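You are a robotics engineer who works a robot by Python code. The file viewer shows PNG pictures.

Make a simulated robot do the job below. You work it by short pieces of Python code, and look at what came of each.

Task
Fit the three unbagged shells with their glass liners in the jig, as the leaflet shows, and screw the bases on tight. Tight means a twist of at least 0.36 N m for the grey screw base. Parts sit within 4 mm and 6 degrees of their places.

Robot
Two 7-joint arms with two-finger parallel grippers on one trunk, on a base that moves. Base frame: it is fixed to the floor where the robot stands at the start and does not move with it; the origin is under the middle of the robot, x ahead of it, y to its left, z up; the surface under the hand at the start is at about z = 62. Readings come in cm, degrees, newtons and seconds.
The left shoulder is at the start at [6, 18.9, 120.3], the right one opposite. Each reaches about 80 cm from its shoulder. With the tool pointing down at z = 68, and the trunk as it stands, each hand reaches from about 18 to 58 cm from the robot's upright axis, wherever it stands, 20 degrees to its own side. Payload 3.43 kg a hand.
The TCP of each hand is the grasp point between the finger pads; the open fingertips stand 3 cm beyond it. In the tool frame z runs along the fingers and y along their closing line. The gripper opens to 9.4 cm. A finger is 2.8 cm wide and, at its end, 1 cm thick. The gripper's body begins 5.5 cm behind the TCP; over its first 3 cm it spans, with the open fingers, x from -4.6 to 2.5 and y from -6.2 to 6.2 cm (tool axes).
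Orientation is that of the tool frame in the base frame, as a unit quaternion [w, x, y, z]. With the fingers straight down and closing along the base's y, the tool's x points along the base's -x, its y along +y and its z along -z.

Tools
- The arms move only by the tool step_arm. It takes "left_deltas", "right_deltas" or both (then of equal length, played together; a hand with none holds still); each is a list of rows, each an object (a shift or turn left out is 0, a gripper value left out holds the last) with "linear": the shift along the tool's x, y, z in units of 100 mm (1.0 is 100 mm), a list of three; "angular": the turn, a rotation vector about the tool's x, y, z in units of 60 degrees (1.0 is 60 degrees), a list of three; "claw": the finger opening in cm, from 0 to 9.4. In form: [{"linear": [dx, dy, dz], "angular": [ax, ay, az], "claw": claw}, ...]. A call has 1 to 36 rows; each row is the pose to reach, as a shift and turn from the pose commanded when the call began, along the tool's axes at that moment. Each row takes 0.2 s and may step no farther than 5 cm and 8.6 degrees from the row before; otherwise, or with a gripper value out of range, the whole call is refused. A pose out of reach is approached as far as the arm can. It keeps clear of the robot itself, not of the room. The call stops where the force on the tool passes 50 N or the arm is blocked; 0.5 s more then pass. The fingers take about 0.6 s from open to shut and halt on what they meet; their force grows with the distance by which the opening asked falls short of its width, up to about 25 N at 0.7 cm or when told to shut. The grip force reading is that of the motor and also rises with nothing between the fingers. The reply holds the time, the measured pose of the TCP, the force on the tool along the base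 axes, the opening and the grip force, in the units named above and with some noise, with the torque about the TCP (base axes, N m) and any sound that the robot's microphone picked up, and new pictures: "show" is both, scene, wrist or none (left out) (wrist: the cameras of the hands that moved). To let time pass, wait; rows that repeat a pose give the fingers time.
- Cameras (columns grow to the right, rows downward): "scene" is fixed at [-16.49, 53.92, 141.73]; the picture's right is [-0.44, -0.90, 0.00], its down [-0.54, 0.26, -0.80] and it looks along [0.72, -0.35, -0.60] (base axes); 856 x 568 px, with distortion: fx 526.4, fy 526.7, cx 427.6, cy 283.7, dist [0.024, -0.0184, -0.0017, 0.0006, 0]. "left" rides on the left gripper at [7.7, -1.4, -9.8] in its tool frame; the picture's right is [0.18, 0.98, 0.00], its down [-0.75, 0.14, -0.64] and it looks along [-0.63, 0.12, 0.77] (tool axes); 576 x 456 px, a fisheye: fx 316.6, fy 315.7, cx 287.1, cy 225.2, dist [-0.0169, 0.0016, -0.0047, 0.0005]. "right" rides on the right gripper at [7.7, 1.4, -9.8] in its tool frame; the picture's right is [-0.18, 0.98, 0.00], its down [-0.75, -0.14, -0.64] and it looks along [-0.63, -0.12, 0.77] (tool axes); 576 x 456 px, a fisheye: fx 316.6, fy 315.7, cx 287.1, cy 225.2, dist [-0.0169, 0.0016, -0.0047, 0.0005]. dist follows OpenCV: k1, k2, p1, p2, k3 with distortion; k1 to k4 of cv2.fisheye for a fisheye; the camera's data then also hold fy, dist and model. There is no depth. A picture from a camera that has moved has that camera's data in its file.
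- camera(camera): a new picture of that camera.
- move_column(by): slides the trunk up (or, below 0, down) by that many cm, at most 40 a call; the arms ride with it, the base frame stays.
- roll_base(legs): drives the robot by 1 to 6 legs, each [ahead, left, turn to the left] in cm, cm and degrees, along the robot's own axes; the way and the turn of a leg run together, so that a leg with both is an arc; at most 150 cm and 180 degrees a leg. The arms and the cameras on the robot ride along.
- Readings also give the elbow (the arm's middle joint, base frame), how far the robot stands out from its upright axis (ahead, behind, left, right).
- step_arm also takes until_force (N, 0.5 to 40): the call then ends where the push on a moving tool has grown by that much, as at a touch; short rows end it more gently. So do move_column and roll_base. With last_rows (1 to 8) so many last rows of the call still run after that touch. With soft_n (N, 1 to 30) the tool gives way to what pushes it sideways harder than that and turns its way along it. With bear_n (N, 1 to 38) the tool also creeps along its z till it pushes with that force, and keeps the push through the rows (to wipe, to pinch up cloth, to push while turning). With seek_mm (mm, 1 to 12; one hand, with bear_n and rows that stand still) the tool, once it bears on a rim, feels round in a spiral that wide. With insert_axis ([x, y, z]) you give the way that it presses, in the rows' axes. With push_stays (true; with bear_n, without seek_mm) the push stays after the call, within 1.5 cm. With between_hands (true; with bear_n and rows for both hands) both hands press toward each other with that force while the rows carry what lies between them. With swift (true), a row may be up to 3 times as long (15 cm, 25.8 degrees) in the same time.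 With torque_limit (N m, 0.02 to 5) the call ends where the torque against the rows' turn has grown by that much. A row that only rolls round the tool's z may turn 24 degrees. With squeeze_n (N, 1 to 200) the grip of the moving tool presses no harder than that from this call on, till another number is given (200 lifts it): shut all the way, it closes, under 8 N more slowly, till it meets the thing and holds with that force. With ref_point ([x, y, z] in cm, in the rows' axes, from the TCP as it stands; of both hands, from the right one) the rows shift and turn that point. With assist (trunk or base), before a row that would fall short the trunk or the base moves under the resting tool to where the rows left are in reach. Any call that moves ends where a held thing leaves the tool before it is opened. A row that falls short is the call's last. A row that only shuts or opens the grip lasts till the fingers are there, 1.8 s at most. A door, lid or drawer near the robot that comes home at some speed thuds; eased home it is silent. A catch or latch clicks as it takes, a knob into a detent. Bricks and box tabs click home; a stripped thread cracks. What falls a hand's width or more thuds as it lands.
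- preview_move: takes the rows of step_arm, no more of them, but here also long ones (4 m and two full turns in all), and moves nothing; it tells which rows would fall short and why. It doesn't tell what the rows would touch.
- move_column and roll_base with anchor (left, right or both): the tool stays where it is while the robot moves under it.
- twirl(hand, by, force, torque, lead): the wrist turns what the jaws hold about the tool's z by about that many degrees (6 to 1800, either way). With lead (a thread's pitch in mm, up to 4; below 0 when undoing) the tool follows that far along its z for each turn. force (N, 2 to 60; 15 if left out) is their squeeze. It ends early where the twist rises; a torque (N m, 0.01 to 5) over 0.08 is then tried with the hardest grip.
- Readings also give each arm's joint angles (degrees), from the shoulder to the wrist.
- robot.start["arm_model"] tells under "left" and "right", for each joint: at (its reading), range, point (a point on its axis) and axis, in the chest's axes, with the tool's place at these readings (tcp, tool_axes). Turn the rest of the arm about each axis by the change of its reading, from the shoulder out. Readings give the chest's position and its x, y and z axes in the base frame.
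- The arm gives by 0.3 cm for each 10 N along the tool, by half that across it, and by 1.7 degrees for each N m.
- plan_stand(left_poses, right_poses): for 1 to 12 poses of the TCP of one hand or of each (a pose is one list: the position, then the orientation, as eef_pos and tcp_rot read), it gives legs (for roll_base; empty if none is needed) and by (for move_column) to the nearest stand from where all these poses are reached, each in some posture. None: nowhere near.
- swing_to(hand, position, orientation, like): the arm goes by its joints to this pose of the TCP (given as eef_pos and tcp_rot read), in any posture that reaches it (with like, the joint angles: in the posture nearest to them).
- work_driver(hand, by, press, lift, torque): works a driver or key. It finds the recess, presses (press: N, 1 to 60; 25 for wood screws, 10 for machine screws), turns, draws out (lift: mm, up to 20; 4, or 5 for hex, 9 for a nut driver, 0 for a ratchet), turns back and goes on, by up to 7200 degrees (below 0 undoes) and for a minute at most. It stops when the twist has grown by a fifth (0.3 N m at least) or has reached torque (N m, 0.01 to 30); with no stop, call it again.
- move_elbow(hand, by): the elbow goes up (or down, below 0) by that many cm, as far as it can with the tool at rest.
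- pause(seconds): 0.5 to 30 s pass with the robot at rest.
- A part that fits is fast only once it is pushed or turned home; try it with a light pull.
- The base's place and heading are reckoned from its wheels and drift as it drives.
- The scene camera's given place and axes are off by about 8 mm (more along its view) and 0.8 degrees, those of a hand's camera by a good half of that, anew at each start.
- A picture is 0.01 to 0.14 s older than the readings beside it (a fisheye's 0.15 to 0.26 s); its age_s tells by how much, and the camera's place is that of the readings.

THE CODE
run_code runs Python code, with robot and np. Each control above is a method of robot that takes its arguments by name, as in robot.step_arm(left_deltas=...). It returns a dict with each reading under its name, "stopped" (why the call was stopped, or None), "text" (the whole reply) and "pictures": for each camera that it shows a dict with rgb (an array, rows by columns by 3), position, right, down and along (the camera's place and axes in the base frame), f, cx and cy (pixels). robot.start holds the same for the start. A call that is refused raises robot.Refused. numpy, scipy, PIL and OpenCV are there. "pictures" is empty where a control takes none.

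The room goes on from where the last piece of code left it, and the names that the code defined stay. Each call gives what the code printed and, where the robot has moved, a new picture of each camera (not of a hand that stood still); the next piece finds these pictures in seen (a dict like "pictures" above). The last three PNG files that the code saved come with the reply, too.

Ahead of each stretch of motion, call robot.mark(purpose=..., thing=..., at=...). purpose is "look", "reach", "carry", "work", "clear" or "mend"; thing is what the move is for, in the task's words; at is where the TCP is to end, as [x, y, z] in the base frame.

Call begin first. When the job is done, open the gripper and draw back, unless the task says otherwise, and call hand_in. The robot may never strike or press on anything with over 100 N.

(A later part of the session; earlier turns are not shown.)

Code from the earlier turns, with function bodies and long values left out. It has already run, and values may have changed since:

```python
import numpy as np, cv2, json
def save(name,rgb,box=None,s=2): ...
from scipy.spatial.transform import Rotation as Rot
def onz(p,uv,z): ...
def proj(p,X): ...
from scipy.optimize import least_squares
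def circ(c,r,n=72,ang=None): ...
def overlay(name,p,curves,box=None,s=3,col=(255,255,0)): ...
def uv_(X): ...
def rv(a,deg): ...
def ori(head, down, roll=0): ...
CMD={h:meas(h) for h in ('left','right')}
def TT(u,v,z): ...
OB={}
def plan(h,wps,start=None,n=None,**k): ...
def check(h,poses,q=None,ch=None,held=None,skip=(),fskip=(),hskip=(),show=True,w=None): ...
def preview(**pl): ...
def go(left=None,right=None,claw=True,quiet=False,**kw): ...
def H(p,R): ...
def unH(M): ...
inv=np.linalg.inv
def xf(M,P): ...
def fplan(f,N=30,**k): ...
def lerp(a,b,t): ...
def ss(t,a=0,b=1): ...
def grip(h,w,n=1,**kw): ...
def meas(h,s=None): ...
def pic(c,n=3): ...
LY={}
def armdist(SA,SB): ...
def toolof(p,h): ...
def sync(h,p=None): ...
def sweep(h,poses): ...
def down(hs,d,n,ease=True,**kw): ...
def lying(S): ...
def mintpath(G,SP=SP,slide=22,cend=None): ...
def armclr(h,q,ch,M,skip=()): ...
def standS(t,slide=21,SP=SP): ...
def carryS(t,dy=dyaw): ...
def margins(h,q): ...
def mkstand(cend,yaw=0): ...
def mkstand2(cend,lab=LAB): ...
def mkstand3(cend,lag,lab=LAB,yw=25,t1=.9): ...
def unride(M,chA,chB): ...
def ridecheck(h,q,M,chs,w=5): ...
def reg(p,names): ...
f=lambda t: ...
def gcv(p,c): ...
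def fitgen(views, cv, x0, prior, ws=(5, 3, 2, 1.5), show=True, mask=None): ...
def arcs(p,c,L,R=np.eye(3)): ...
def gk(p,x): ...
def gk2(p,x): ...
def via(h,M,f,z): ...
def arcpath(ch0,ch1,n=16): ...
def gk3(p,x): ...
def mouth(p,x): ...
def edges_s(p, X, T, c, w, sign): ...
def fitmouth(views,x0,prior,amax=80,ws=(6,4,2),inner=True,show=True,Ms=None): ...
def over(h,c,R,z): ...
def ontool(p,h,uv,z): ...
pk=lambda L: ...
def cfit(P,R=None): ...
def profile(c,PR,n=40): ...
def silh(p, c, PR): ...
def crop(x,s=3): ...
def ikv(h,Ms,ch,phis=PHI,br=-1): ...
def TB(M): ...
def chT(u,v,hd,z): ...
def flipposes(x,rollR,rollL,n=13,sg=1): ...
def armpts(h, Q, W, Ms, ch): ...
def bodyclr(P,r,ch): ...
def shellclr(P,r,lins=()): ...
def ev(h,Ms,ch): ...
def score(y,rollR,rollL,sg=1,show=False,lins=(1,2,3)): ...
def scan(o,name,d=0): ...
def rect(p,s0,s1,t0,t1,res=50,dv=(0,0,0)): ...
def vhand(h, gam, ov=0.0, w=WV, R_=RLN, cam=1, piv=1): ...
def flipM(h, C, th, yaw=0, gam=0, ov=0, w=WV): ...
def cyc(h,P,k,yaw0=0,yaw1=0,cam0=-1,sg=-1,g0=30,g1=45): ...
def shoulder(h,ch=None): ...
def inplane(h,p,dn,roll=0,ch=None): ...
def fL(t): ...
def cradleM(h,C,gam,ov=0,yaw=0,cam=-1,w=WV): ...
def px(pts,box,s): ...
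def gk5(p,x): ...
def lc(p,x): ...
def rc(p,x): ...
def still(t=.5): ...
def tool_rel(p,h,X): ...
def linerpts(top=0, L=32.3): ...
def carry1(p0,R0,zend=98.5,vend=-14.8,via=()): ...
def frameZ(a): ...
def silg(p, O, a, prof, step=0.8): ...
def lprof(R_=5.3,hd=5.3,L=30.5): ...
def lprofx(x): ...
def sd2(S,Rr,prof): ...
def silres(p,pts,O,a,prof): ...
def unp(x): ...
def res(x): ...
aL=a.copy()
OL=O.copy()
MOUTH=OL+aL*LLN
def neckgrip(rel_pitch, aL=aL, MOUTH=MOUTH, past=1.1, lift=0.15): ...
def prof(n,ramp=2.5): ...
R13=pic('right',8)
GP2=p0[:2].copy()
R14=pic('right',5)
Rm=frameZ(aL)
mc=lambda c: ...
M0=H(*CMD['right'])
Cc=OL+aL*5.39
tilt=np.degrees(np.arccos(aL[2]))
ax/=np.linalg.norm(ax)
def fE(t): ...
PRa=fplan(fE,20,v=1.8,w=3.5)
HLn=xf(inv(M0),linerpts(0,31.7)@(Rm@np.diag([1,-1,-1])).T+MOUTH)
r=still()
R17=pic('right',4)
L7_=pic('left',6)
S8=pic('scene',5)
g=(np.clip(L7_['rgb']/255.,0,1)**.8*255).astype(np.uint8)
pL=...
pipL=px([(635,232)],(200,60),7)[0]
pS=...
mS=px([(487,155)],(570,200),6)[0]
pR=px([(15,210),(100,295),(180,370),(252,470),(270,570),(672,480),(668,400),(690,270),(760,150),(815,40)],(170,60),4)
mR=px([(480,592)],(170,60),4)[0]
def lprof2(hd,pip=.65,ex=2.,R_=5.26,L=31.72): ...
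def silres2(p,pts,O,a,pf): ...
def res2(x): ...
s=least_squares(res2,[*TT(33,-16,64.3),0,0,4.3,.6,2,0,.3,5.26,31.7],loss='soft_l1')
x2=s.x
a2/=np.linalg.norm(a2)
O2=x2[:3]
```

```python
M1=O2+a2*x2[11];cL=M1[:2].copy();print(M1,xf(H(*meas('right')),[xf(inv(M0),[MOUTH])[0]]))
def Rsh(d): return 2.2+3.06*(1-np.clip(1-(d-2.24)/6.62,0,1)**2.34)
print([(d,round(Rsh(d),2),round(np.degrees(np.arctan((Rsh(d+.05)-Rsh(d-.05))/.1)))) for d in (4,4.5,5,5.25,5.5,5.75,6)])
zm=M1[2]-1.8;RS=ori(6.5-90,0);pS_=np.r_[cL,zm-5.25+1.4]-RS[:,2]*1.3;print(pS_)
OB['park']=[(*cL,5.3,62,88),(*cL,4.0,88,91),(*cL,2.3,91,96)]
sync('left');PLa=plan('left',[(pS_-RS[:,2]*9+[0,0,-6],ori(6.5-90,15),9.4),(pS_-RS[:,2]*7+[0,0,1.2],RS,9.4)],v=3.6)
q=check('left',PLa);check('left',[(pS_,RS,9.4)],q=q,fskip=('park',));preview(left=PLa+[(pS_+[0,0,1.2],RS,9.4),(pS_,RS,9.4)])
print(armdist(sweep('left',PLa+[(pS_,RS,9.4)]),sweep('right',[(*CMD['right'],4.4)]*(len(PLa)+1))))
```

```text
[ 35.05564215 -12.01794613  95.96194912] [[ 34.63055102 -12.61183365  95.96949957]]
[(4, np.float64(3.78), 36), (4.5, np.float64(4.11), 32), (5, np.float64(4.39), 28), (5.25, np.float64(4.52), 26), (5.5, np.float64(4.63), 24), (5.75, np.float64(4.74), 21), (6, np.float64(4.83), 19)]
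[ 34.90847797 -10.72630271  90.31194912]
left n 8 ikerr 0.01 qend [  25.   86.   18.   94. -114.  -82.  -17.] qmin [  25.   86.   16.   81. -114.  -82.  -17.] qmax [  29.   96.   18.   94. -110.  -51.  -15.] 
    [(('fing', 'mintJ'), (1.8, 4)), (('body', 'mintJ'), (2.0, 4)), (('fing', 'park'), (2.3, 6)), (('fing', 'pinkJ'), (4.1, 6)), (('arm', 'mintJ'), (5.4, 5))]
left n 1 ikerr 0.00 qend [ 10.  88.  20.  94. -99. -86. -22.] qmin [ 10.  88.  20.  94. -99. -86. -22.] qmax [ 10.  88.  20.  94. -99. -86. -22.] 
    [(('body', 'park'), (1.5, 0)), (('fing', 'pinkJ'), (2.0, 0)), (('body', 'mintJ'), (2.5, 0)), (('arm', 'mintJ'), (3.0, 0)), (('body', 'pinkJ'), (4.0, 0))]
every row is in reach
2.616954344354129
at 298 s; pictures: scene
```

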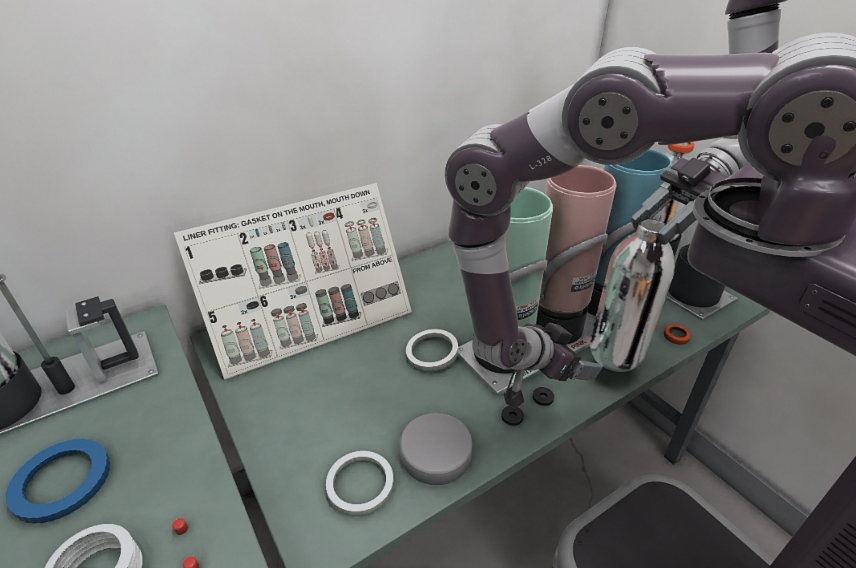

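```python
robot.mark(purpose='mend',thing='glass liner 1 (steady it at the shoulder)',at=[float(x) for x in pS_])
pr,Rr=CMD['right'];n=len(PLa)+1;PLa=plan('left',[(pS_-RS[:,2]*9+[0,0,-6]-TT(.5,0,0),ori(6.5-90,15),9.4),(pS_-RS[:,2]*7+[0,0,1.2],RS,9.4)],n=n)
r=go(left=PLa,right=[(pr-[0,0,1.0*s_],Rr,0) for s_ in ss(np.arange(1,n+1)/n)],claw=('left',))
r=down(['right'],1.5,12,ease=False,claw=False,until_force=2.5);r=still();print(r['right_mean force'],r['right_eef_pos'])
L8_=pic('left',5);R18=pic('right',4);dz=meas('right')[0][2]-pr[2];print(dz)
PF2=lprof2(5.75,.74,2.31,5.24,32.18);O3=O2+[0,0,dz]
overlay('a.png',L8_,[silg(L8_,O3,a2,PF2,.4)[0],circ(O3+a2*32.18,2.2,36)],s=2)
```

```text
t 300.0 stopped: None
  left [34.51, -4.16, 91.52] F [0.3, 0.1, -0.4] T [-0.02, -0.03, 0.0] w 9.42 g 0.1 q [25.7, 85.0, 19.6, 93.9, -114.1, -81.8, -17.1]
  right [35.33, -14.07, 95.52] F [0.7, -0.1, -5.0] T [-0.05, 0.01, 0.02] w 4.41 g 24.2 q [-0.8, 47.5, 39.5, 112.9, -76.1, -62.9, -22.7]
  | left joints allow a turn about the tool's z of: [160.0, -190.0]
  | right joints allow a turn about the tool's z of: [200.0, -170.0]
t 302.6 stopped: stopped in row 10 (right hand): the force on the tool changed by as much as was asked; the commanded pose now lies on the row's line, as far along as the tool got
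  right [35.39, -14.22, 94.57] F [-0.1, 1.3, -3.0] T [0.07, -0.02, 0.01] w 4.41 g 24.0 q [-0.8, 49.4, 39.9, 111.1, -75.9, -63.0, -23.3]
  | right joints allow a turn about the tool's z of: [200.0, -170.0]
  | stopped in row 10 (right hand): the force on the tool changed by as much as was asked; the commanded pose now lies on the row's line, as far along as the tool got
[0.13, -0.06, -2.6] [35.4, -14.23, 94.57]
-1.9634285413794288
at 303 s; pictures: scene, right, left, a.png
```

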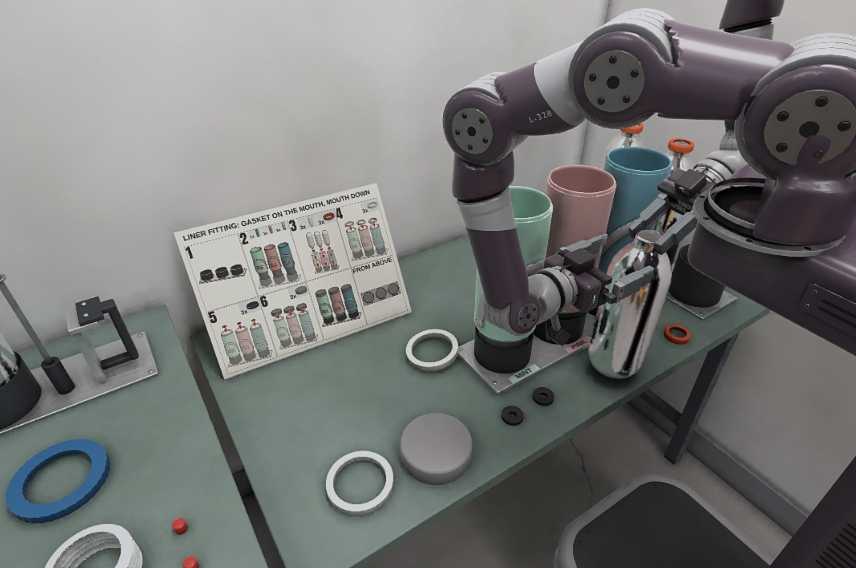

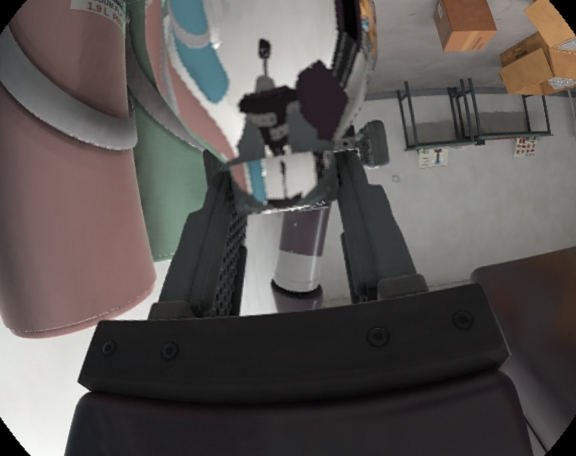

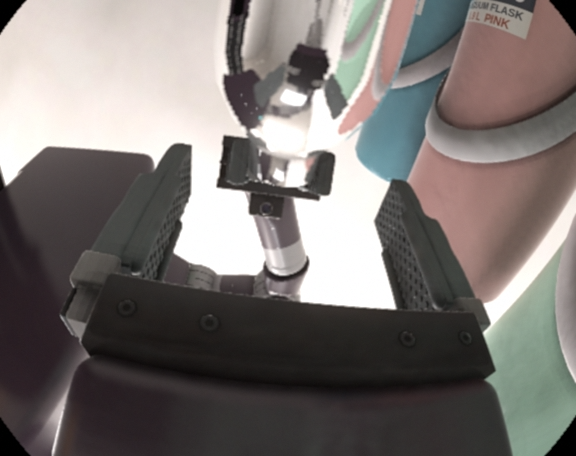

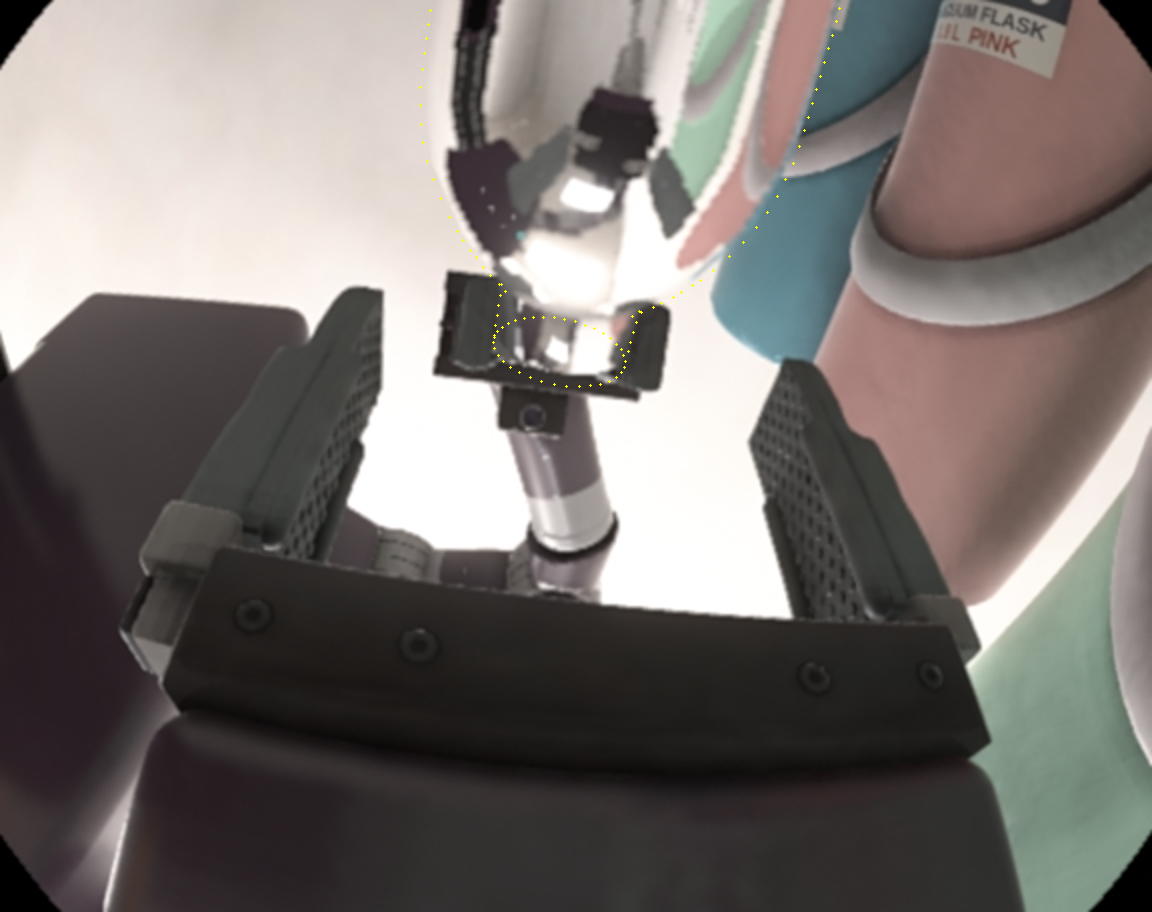

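```python
e=toolof(L8_,'left')[:3,3]-CMD['left'][0];print(e.round(2),(meas('left')[0]-CMD['left'][0]).round(2))
pS2=pS_+[0,0,-.15]
r=go(left=plan('left',[(pS2-RS[:,2]*1.5+[0,0,1.0],RS,9.4),(pS2+[0,0,.3],RS,9.4),(pS2,RS,9.4)],v=2.2)+[(pS2,RS,9.4)])
r=grip('left',0);r=still();print(r['left_mean force'],r['right_mean force'],r['left_width'],r['left_eef_pos'],r['right_eef_pos'])
```

```text
[ 0.13  0.01 -0.08] [ 0.08  0.04 -0.01]
t 304.7 stopped: None
  left [35.03, -10.94, 90.05] F [0.2, 0.2, 0.1] T [-0.01, 0.03, -0.01] w 9.42 g 0.1 q [9.8, 87.4, 21.9, 92.6, -98.7, -86.2, -21.9]
  | left joints allow a turn about the tool's z of: [160.0, -190.0]
t 305.7 stopped: None
  left [35.05, -11.11, 90.27] F [-2.5, -0.6, 6.3] T [-0.14, 0.04, 0.09] w 8.55 g 24.1 q [9.9, 87.1, 22.1, 93.0, -98.6, -86.4, -22.1]
  | left joints allow a turn about the tool's z of: [160.0, -190.0]
[-2.53, -0.55, 7.17] [1.84, 0.24, -2.65] 8.55 [35.04, -11.11, 90.27] [35.42, -14.25, 94.56]
at 306 s; pictures: scene, left
```

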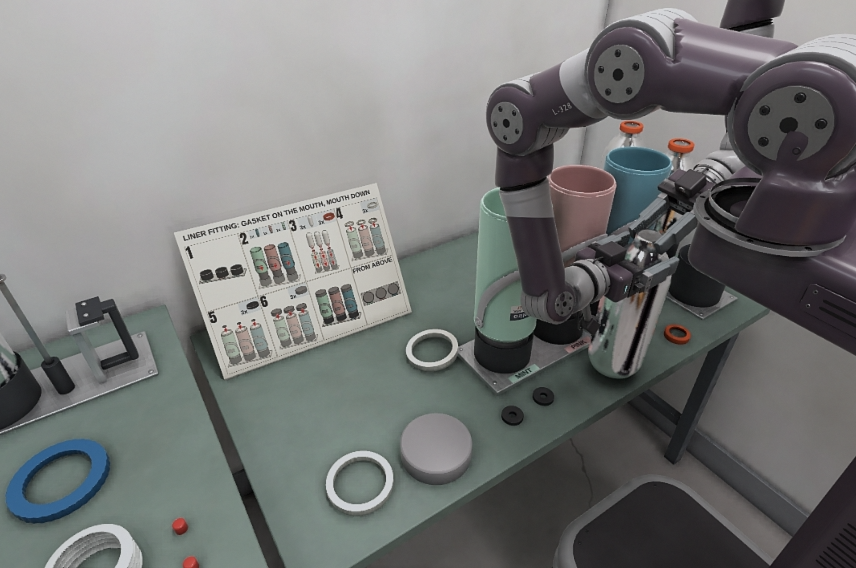

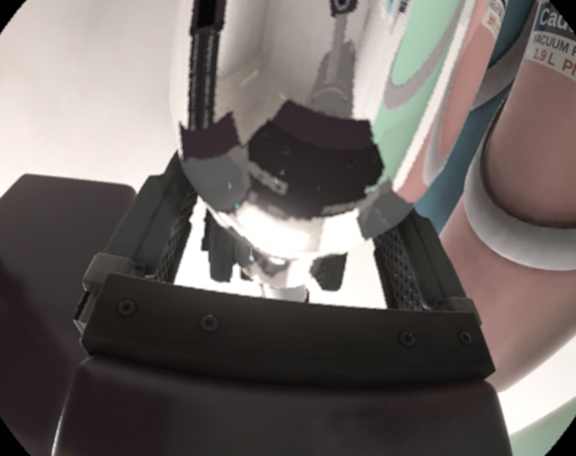

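```python
for i in range(2):
    r=still(.6);print(r['left_mean force'],r['right_mean force'],r['left_width'],r['left_grasp_force'],r['left_eef_pos'])
```

```text
[-2.26, -0.47, 7.07] [1.88, 0.26, -2.86] 8.55 24.4 [35.04, -11.11, 90.27]
[-2.69, -0.4, 7.42] [1.95, 0.39, -3.25] 8.55 24.4 [35.04, -11.11, 90.27]
at 307 s; pictures: scene, left
```

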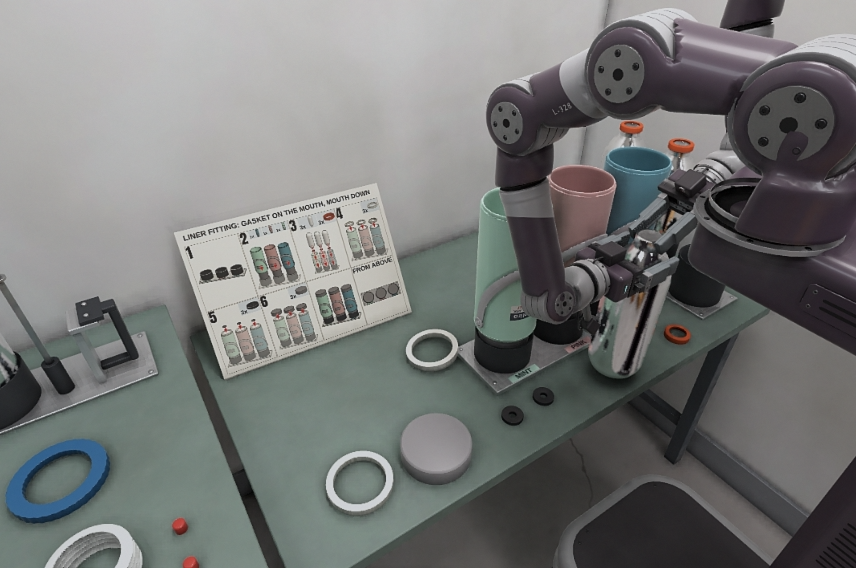

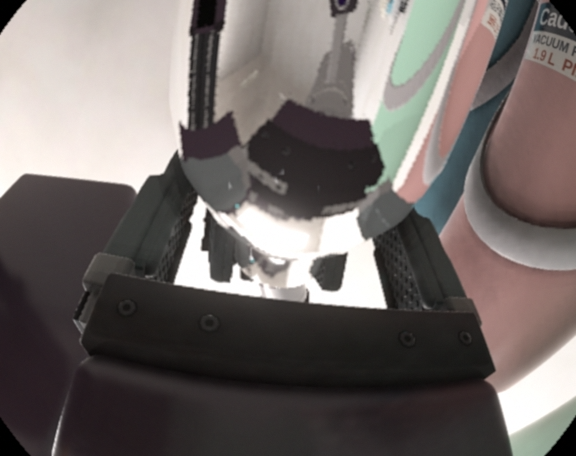

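```python
sync('right');p0,R0=CMD['right'];Mt=toolof(R13,'right');
xs=fitgen([R14],gk3,[*GP2,62.97,2.56,1.75],[1,1,.02,.05,.05],show=False) if False else None
G4=onz(S8,px([(645,790)],(570,200),6)[0],63.5)[:2];print(G4,GP2)
RG3=ori(6.5,88);pg=np.r_[GP2,62.97]-RG3@np.array([-.04,0,2.1])
PRa=plan('right',[(p0-R0[:,2]*5,R0,6.4),(TT(31,-31,90),ori(6.5+45,55),6.4),(TT(32,-35.5,78),ori(6.5+8,84),6.4),(pg+[0,0,4],RG3,6.4)],start=(p0,R0,6.4),v=4,w=7.5)
check('right',PRa,fskip=('park',));preview(right=PRa)
```

```text
[ 36.92591716 -31.7316636 ] [ 36.86649723 -31.51505137]
right n 19 ikerr 0.00 qend [ -1.  80.  40.  80.   0. -22.   1.] qmin [ -1.  40.  38.  80. -84. -62. -38.] qmax [ 21.  80.  56. 121.   0. -22.   1.] 
    [(('arm', 'blueJ'), (3.2, 18)), (('body', 'blueJ'), (3.3, 1)), (('fing', 'table'), (3.4, 18)), (('fing', 'pinkJ'), (4.3, 0)), (('fing', 'blueJ'), (5.0, 1))]
right hand would fall short: row 8, 9, 10, 11, 12, 13, 14, 15, 16, 17, 18, 19 (row 8: the arm would meet the robot's body; short by 0.8 cm and 4.0 degrees; another posture of the arm reaches the last pose; with assist the robot looks for a place from which the rows are in reach)
at 307 s; pictures: scene
```

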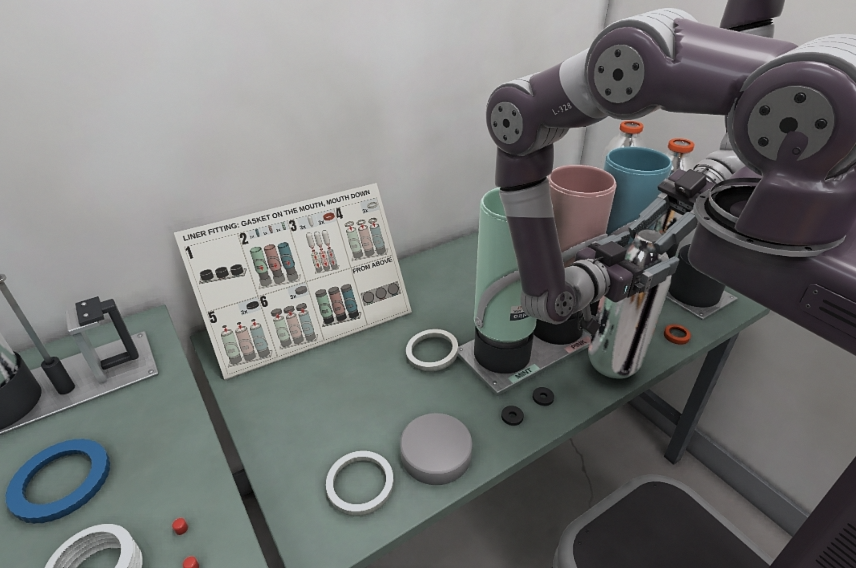

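```python
RG3=ori(6.5+90,86);G4=np.array([36.88,-31.6]);pg=np.r_[G4,62.97]-RG3@np.array([-.04,0,2.1])
PRa=plan('right',[(p0-R0[:,2]*5,R0,6.4),(TT(33,-31,88),ori(6.5+90,62),6.4),(TT(33,-35.3,76),ori(6.5+90,84),6.4),(pg+[0,0,4],RG3,6.4)],start=(p0,R0,6.4),v=4,w=7.5)
check('right',PRa,fskip=('park',));check('right',[(pg,RG3,6.4)],skip=('table',));preview(right=PRa+[(pg,RG3,6.4)])
```

```text
right n 13 ikerr 0.01 qend [  4.  67.  69.  53. -24. -10. -70.] qmin [  2.  42.  37.  53. -88. -62. -70.] qmax [ 14.  67.  70. 118. -24. -10. -22.] 
    [(('body', 'blueJ'), (2.9, 8)), (('fing', 'table'), (3.4, 12)), (('fing', 'blueJ'), (3.8, 6)), (('fing', 'pinkJ'), (4.3, 0)), (('arm', 'blueJ'), (5.2, 12))]
right n 1 ikerr 0.02 qend [  4.  81.  58.  51. -23. -10. -71.] qmin [  4.  81.  58.  51. -23. -10. -71.] qmax [  4.  81.  58.  51. -23. -10. -71.] 
    [(('body', 'blueJ'), (3.0, 0)), (('body', 'rack1'), (3.4, 0)), (('body', 'cupB'), (4.2, 0)), (('arm', 'blueJ'), (4.5, 0)), (('fing', 'blueJ'), (5.2, 0))]
every row is in reach
at 307 s; pictures: scene
```

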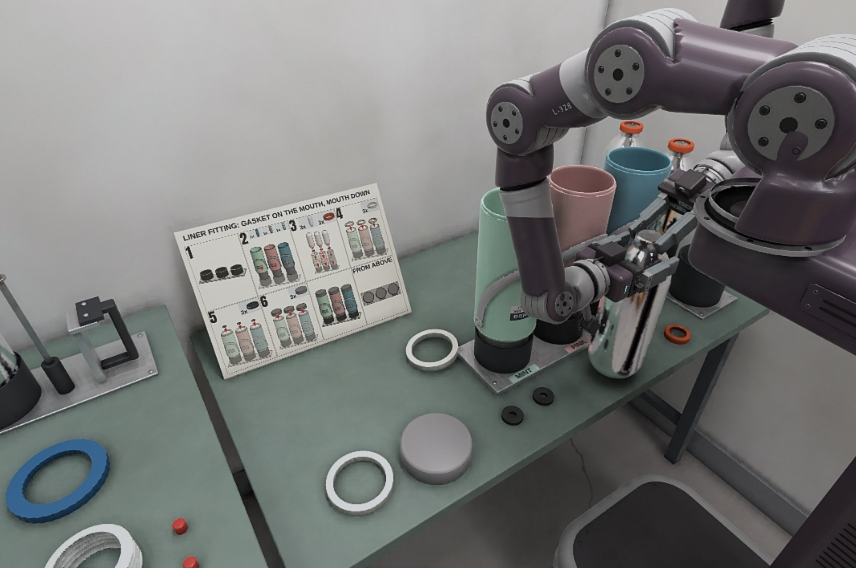

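```python
robot.mark(purpose='reach',thing='orange gasket',at=[float(x) for x in pg])
r=grip('right',6.4,2);print(r['left_wrist_force'],r['left_width'],r['left_eef_pos'])
if abs(r['left_width']-8.55)<.15 and r['left_wrist_force'][2]>4:
    r=go(right=PRa);r=still();print(r['left_mean force'],r['left_width'])
    R19=pic('right',4);x=fitgen([R19],gk3,[*G4,62.97,2.6,1.79],[1,1,.02,.05,.05],ws=(10,6,3,2,1.5));overlay('a.png',R19,[gk3(R19,x)[0]],box=(150,20,430,260),s=3);print(tool_rel(R19,'right',x[:3]))
```

```text
t 309.0 stopped: None
  right [35.35, -14.19, 94.53] F [0.0, 0.1, 0.0] T [0.01, 0.0, -0.02] w 6.42 g 0.0 q [-0.9, 49.6, 40.0, 111.0, -75.5, -63.2, -23.3]
  | right joints allow a turn about the tool's z of: [200.0, -170.0]
[0.4, 0.3, 6.9] 8.54 [35.1, -11.1, 90.28]
t 312.1 stopped: None
  right [36.77, -31.85, 69.0] F [0.0, -0.8, -0.4] T [0.0, -0.01, 0.0] w 6.42 g 0.1 q [3.6, 67.7, 67.5, 54.3, -26.7, -10.0, -67.7]
  | right joints allow a turn about the tool's z of: [250.0, -220.0]
[-0.03, -0.23, 7.57] 8.54
fit [ 36.85 -31.31  62.97   2.58   1.75] cost 0.12 58
[0.18225673 0.16519915 6.12838663]
at 313 s; pictures: scene, right, left, a.png
```

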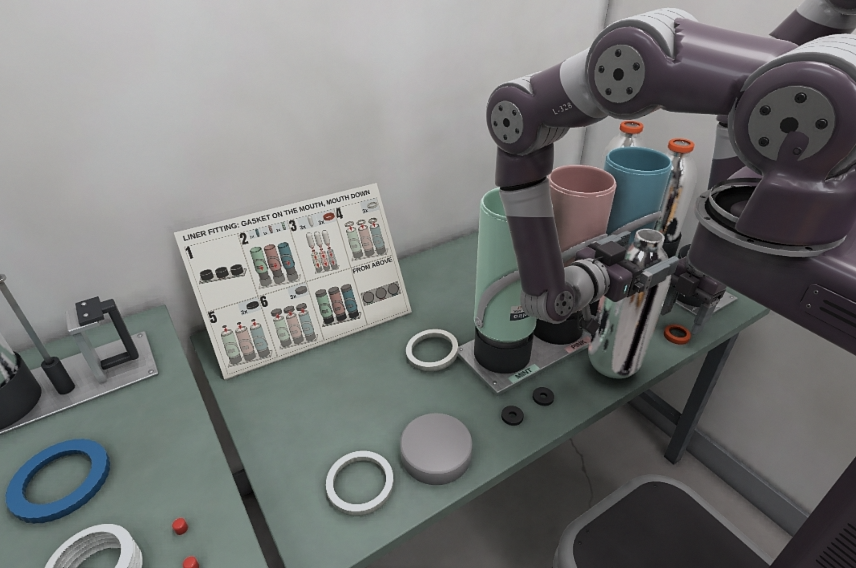

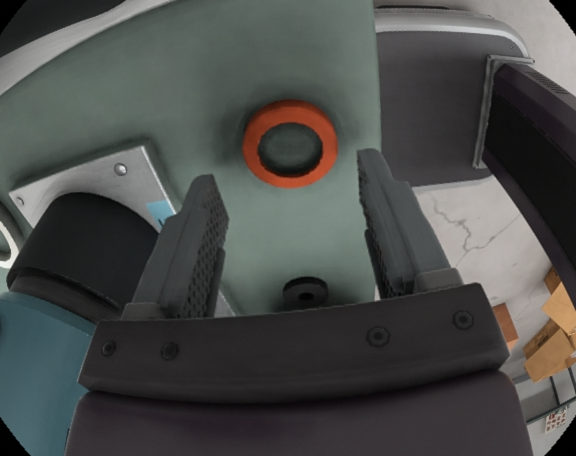

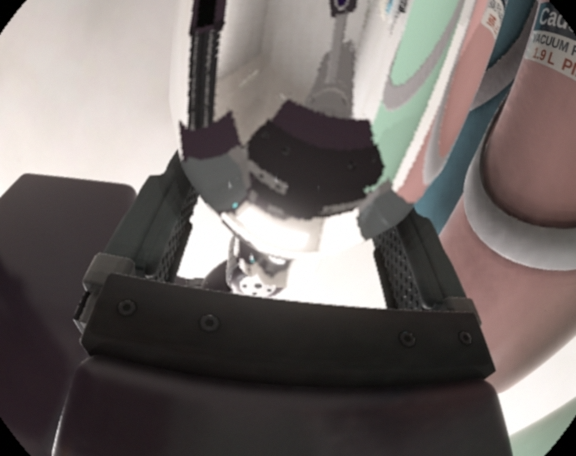

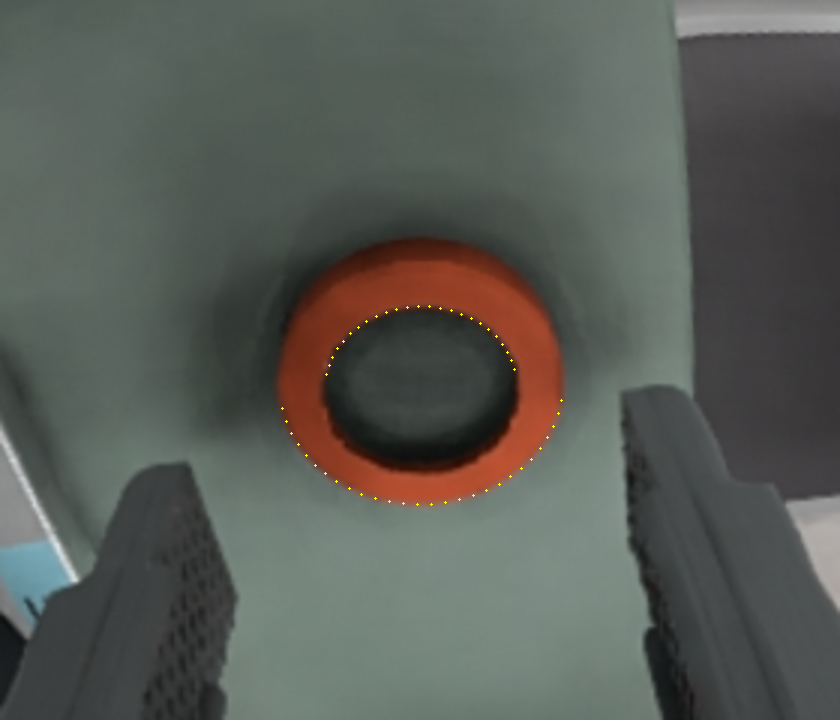

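```python
sync('right');p0,R0=CMD['right'];g=tool_rel(R19,'right',x[:3]);pg=p0+R0@g-RG3@np.array([-.04,0,2.15]);pg[2]=65.1;print(pg)
r=go(right=plan('right',[(pg+[0,0,1.8],RG3,6.4),(pg+[0,0,.5],RG3,6.3)],v=2),quiet=True)
r=down(['right'],.9,7,ease=False,until_force=3)
r=grip('right',0);p0,R0=CMD['right'];cM=np.array([35.1,-12.25])
PRa=plan('right',[(p0+[0,0,4],R0,0),(TT(33,-32,86),ori(6.5+85,80),0),(TT(33.3,-24,101),ori(6.5+75,80),0),(np.r_[cM,103.5],ori(6.5+65,86),0)],v=4)
check('right',PRa,w=5.1);preview(right=PRa);print(armdist(sweep('right',PRa),sweep('left',[(*meas('left'),8.5)]*len(PRa))))
```

```text
[ 36.76525083 -31.30452503  65.1       ]
t 315.4 stopped: stopped in row 6 (right hand): the force on the tool changed by as much as was asked; the commanded pose now lies on the row's line, as far along as the tool got
  right [36.44, -31.92, 65.13] F [0.7, 0.3, 0.9] T [0.01, -0.05, 0.01] w 6.43 g 0.5 q [2.9, 78.6, 63.6, 46.2, -25.4, -8.9, -67.6]
  | right joints allow a turn about the tool's z of: [250.0, -230.0]
  | stopped in row 6 (right hand): the force on the tool changed by as much as was asked; the commanded pose now lies on the row's line, as far along as the tool got
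t 316.4 stopped: None
  right [36.23, -32.02, 65.08] F [-1.3, 0.5, 1.9] T [0.02, -0.02, 0.04] w 4.96 g 24.8 q [3.0, 78.5, 63.9, 45.9, -25.2, -9.0, -67.9]
  | right joints allow a turn about the tool's z of: [250.0, -230.0]
right n 14 ikerr 0.19 qend [ -39.   38.  -12.  143. -164.   -8.  138.] qmin [ -39.   21.  -13.   48. -164.  -16.  -69.] qmax [  3.  75.  71. 147. -23.  -4. 138.] 
    [(('fing', 'table'), (0.7, 0)), (('body', 'blueJ'), (2.7, 4)), (('fing', 'park'), (3.9, 11)), (('fing', 'blueJ'), (4.3, 6)), (('body', 'cupB'), (4.7, 0))]
every row is in reach
8.61763197943523
at 316 s; pictures: scene, right, left
```

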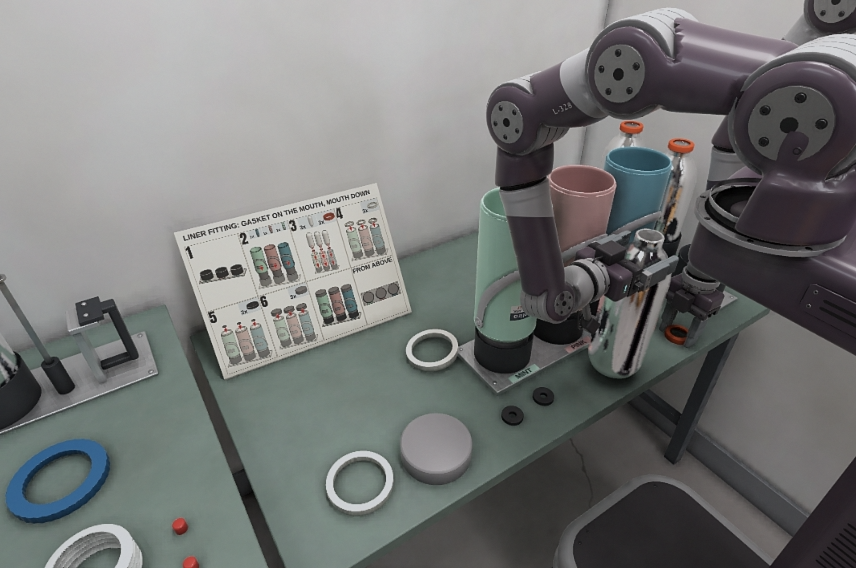

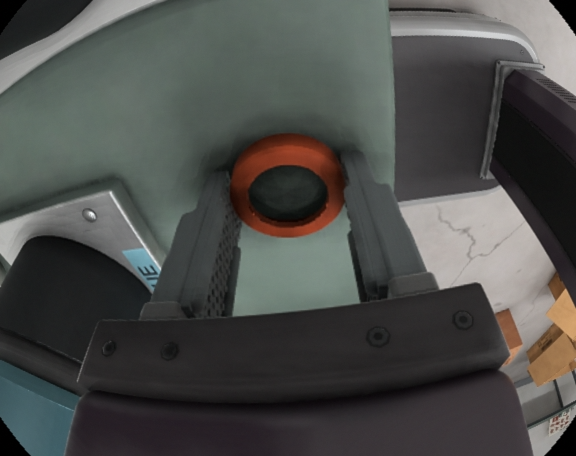

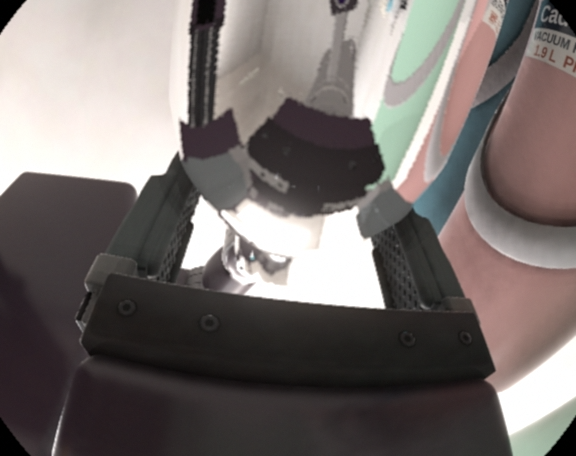

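```python
pa=plan('right',[(p0+[0,0,4],R0,0),(TT(32.5,-33,86),R0,0),(TT(33,-24,101),R0,0),(np.r_[cM,103.5],R0,0)],v=3.6);n=len(pa);PRa=[]
for i,(p,_,c) in enumerate(pa):
    d=p-shoulder('right');az=np.degrees(np.arctan2(d[1],d[0]));w_=ss((i+1)/n,.05,.85);PRa.append((p,ori(lerp(96.5,az,w_),86+4*np.sin(np.pi*(i+1)/n)**.5),0))
check('right',PRa,w=5.1);preview(right=PRa);RR=Rot.from_matrix([R0]+[a_[1] for a_ in PRa]);print(np.degrees((RR[1:]*RR[:-1].inv()).magnitude()).round(1))
```

```text
right n 16 ikerr 0.02 qend [-41.  -4.  58. 100.   0.  22.  -0.] qmin [-41.  -7.  58.  43. -19.  -7. -74.] qmax [  1.  74.  86. 106.   2.  23.  -0.] 
    [(('fing', 'table'), (0.6, 0)), (('fing', 'park'), (2.8, 12)), (('body', 'blueJ'), (3.0, 1)), (('body', 'cupB'), (4.6, 0)), (('body', 'rack1'), (4.9, 0))]
every row is in reach
[1.5 2.3 4.8 6.8 8.1 8.8 8.9 8.3 6.9 5.  2.6 0.3 3.1 5.1 3.6 2.3]
at 316 s; pictures: scene
```

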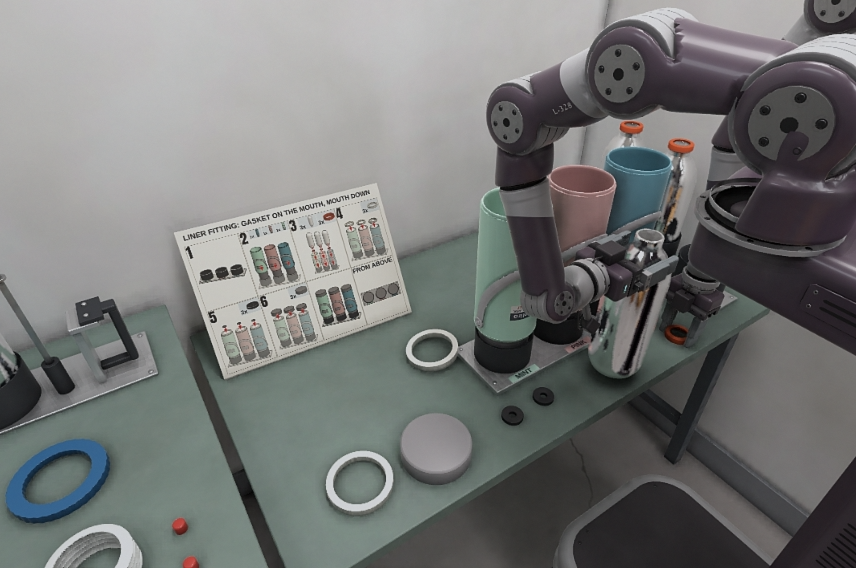

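```python
d=np.r_[cM,0]-shoulder('right');azE=np.degrees(np.arctan2(d[1],d[0]))
PRa=[(p,ori(lerp(96.5,azE,ss((i+1)/n,.05,.9)),86+4*ss((i+1)/n,0,.25)-4*ss((i+1)/n,.8,1)),0) for i,(p,_,c) in enumerate(pa)]
check('right',PRa,w=5.1)
robot.mark(purpose='carry',thing='orange gasket onto liner 1',at=[*map(float,cM),96.3])
r=go(right=PRa,claw=False);r=still();print(r['left_mean force'],r['left_width'])
R20=pic('right',5);Mt=toolof(R20,'right');xg=fitgen([R20],gk5,[*xf(Mt,[[0,0,2.0]])[0],2.6,0],[1,1,.5,10,5],ws=(8,5,3,2,1.5));print(tool_rel(R20,'right',xg[:3]))
overlay('a.png',R20,[circ(np.r_[cM,94],2.2,36),circ(np.r_[cM,94],1.82,36)],box=(230,50,350,160),s=9)
S9=pic('scene',6);overlay('b.png',S9,[circ(np.r_[cM,94],2.2,36)],box=(620,210,680,270),s=14)
```

```text
right n 16 ikerr 0.02 qend [-41.  -8.  64.  96.   0.  24.  -0.] qmin [-41. -10.  64.  46. -23.  -9. -80.] qmax [  2.  75.  92. 102.   3.  24.  -0.] 
    [(('fing', 'table'), (0.5, 0)), (('body', 'blueJ'), (2.9, 5)), (('fing', 'park'), (3.0, 12)), (('body', 'cupB'), (4.6, 0)), (('body', 'rack1'), (4.7, 0))]
t 320.2 stopped: None
  right [35.1, -12.9, 103.63] F [0.5, 1.0, -0.2] T [0.0, -0.01, -0.01] w 4.96 g 24.9 q [-40.3, 8.6, 47.8, 107.5, 1.8, 12.0, -2.1]
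  | right joints allow a turn about the tool's z of: [170.0, -170.0]
[-0.07, 0.32, 15.56] 8.18
fit [ 35.28 -12.2  101.54   1.71  -0.61] cost 0.25 64
[-0.12001218 -0.02077044  2.06238359]
at 321 s; pictures: scene, right, left, a.png, b.png
```

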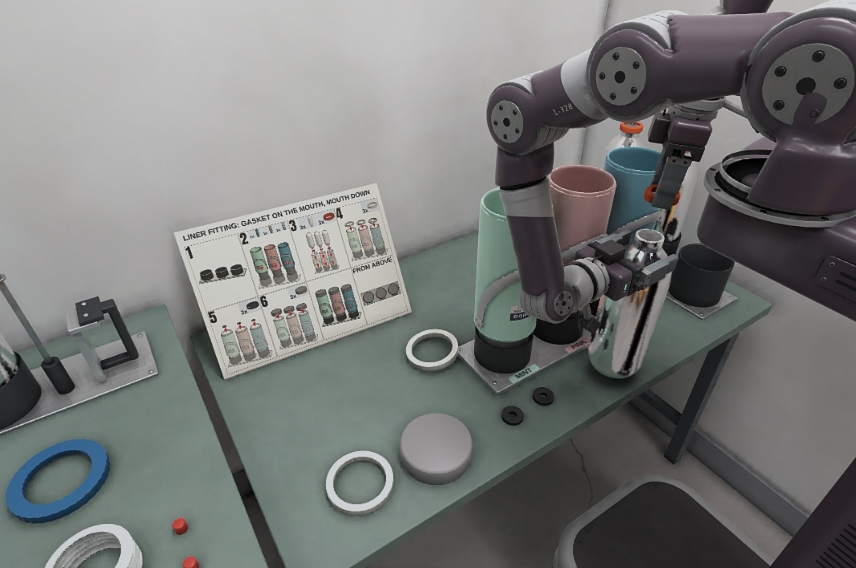

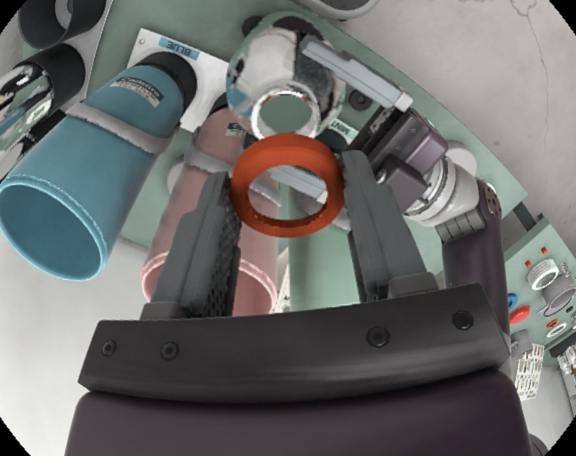

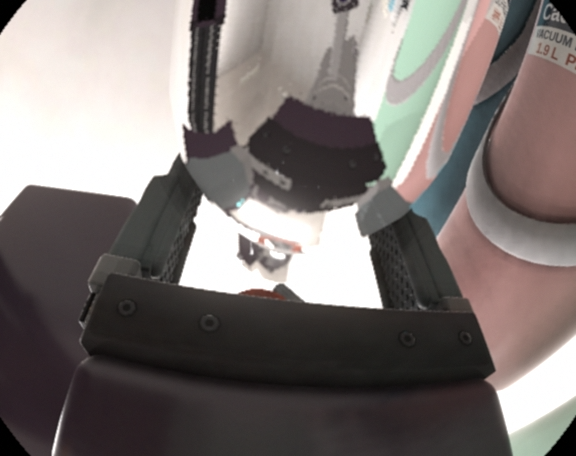

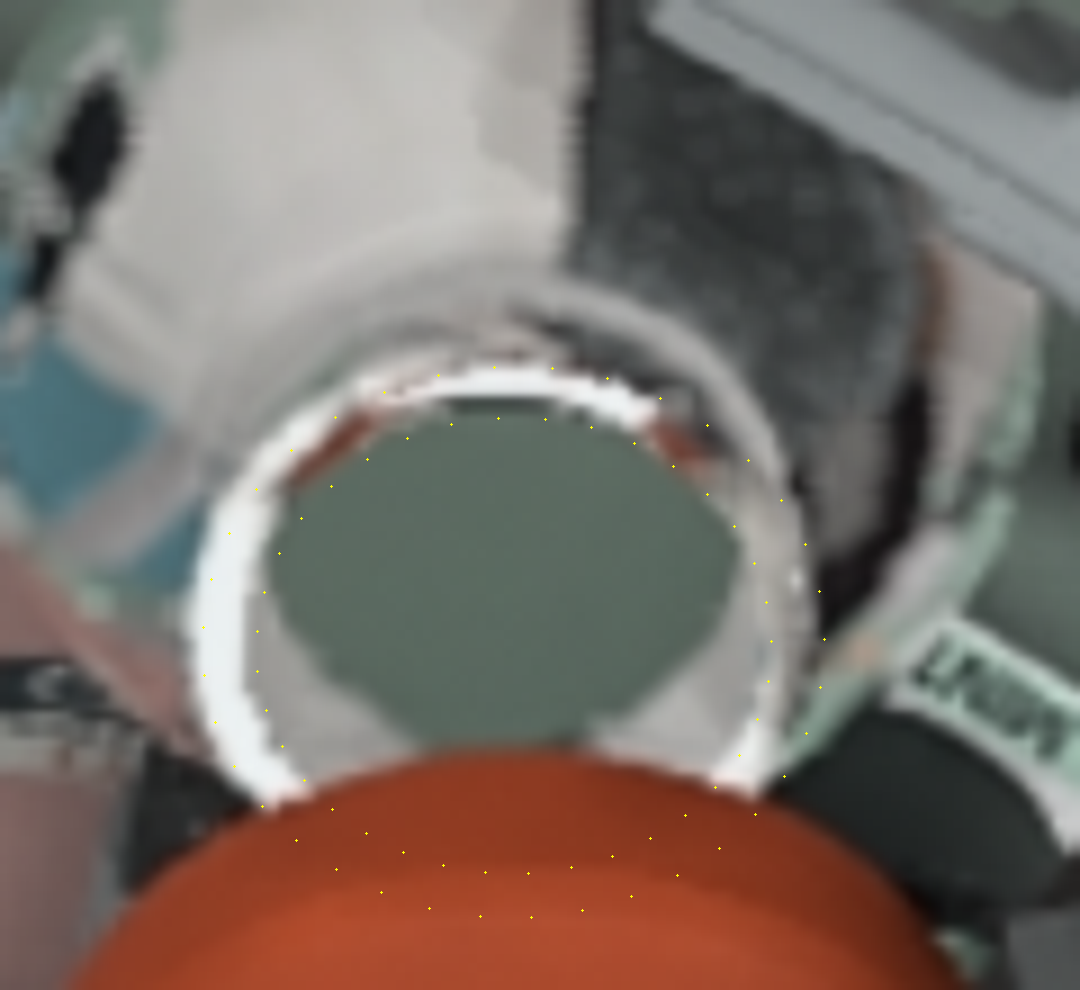

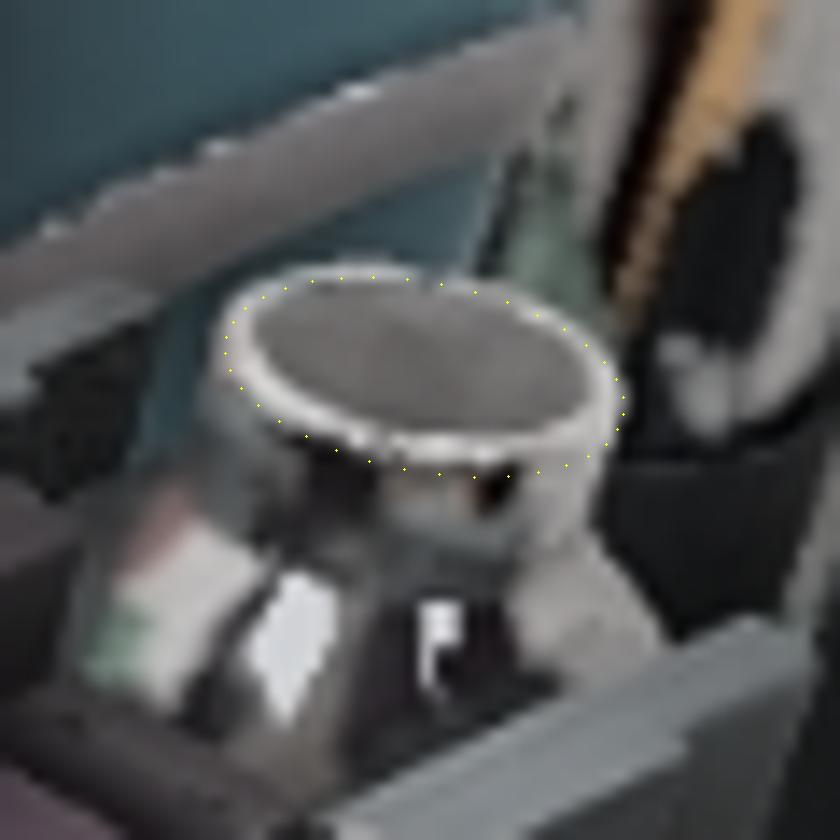

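```python
po=px([(190,630),(815,620),(500,355),(262,465),(232,770)],(230,50),9);pi_=px([(245,640),(765,640),(500,402),(300,782)],(230,50),9)
Xo=onz(R20,po,93.9);Xi=onz(R20,pi_,93.9)
s=least_squares(lambda x:np.r_[np.linalg.norm(Xo[:,:2]-x[:2],axis=1)-x[2],np.linalg.norm(Xi[:,:2]-x[:2],axis=1)-x[3]],[*cM,2.2,1.82]);print(s.x.round(2),s.fun.round(2))
cM2=s.x[:2];gtop=xg[:3].copy();sync('right');p0,R0=CMD['right'];Rn=rv(R0[:,1],.8)@R0
pn=p0+(np.r_[cM2,95.2]-gtop);print(pn)
pl_,Rl=CMD['left'];PRa=plan('right',[(pn+[0,0,2.5],Rn,0),(pn,Rn,0)],v=2.2);n=len(PRa)
r=go(right=PRa,left=[(pl_+[0,0,.12*(i+1)/n],Rl,0) for i in range(n)],claw=False);r=still();print(r['left_mean force'],r['right_mean force'])
R21=pic('right',5);Mt=toolof(R21,'right');xg=fitgen([R21],gk5,[*xf(Mt,[[0,0,2.0]])[0],2.6,0],[1,1,.5,10,5],ws=(8,5,3,2,1.5))
overlay('a.png',R21,[circ(np.r_[xg[:2],93.9],2.2,36),circ(np.r_[xg[:2],93.9],1.82,36)],box=(215,110,365,260),s=7)
S9=pic('scene',6);save('b.png',S9['rgb'],(620,200,690,270),12)
```

```text
[ 35.11 -12.32   2.21   1.85] [ 0.02 -0.    0.   -0.02  0.01 -0.01 -0.    0.01  0.  ]
[ 34.77246089 -12.59150232  97.29810389]
t 322.0 stopped: None
  left [35.12, -11.07, 90.67] F [-0.7, 0.4, 12.4] T [-0.12, 0.1, -0.01] w 8.18 g 23.6 q [9.8, 98.7, 9.1, 94.1, -98.8, -86.9, -21.5]
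  right [35.21, -12.94, 97.13] F [0.3, -0.6, 0.1] T [0.04, 0.01, 0.02] w 4.96 g 25.1 q [-40.5, 19.4, 52.6, 100.5, 2.6, 4.0, -2.8]
  | left joints allow a turn about the tool's z of: [150.0, -190.0]
  | right joints allow a turn about the tool's z of: [330.0, -330.0]
[-0.63, 0.22, 11.79] [0.5, -0.34, 0.12]
fit [ 34.98 -12.29  95.66   3.98  -1.12] cost 0.30 60
at 322 s; pictures: scene, right, left, a.png, b.png
```

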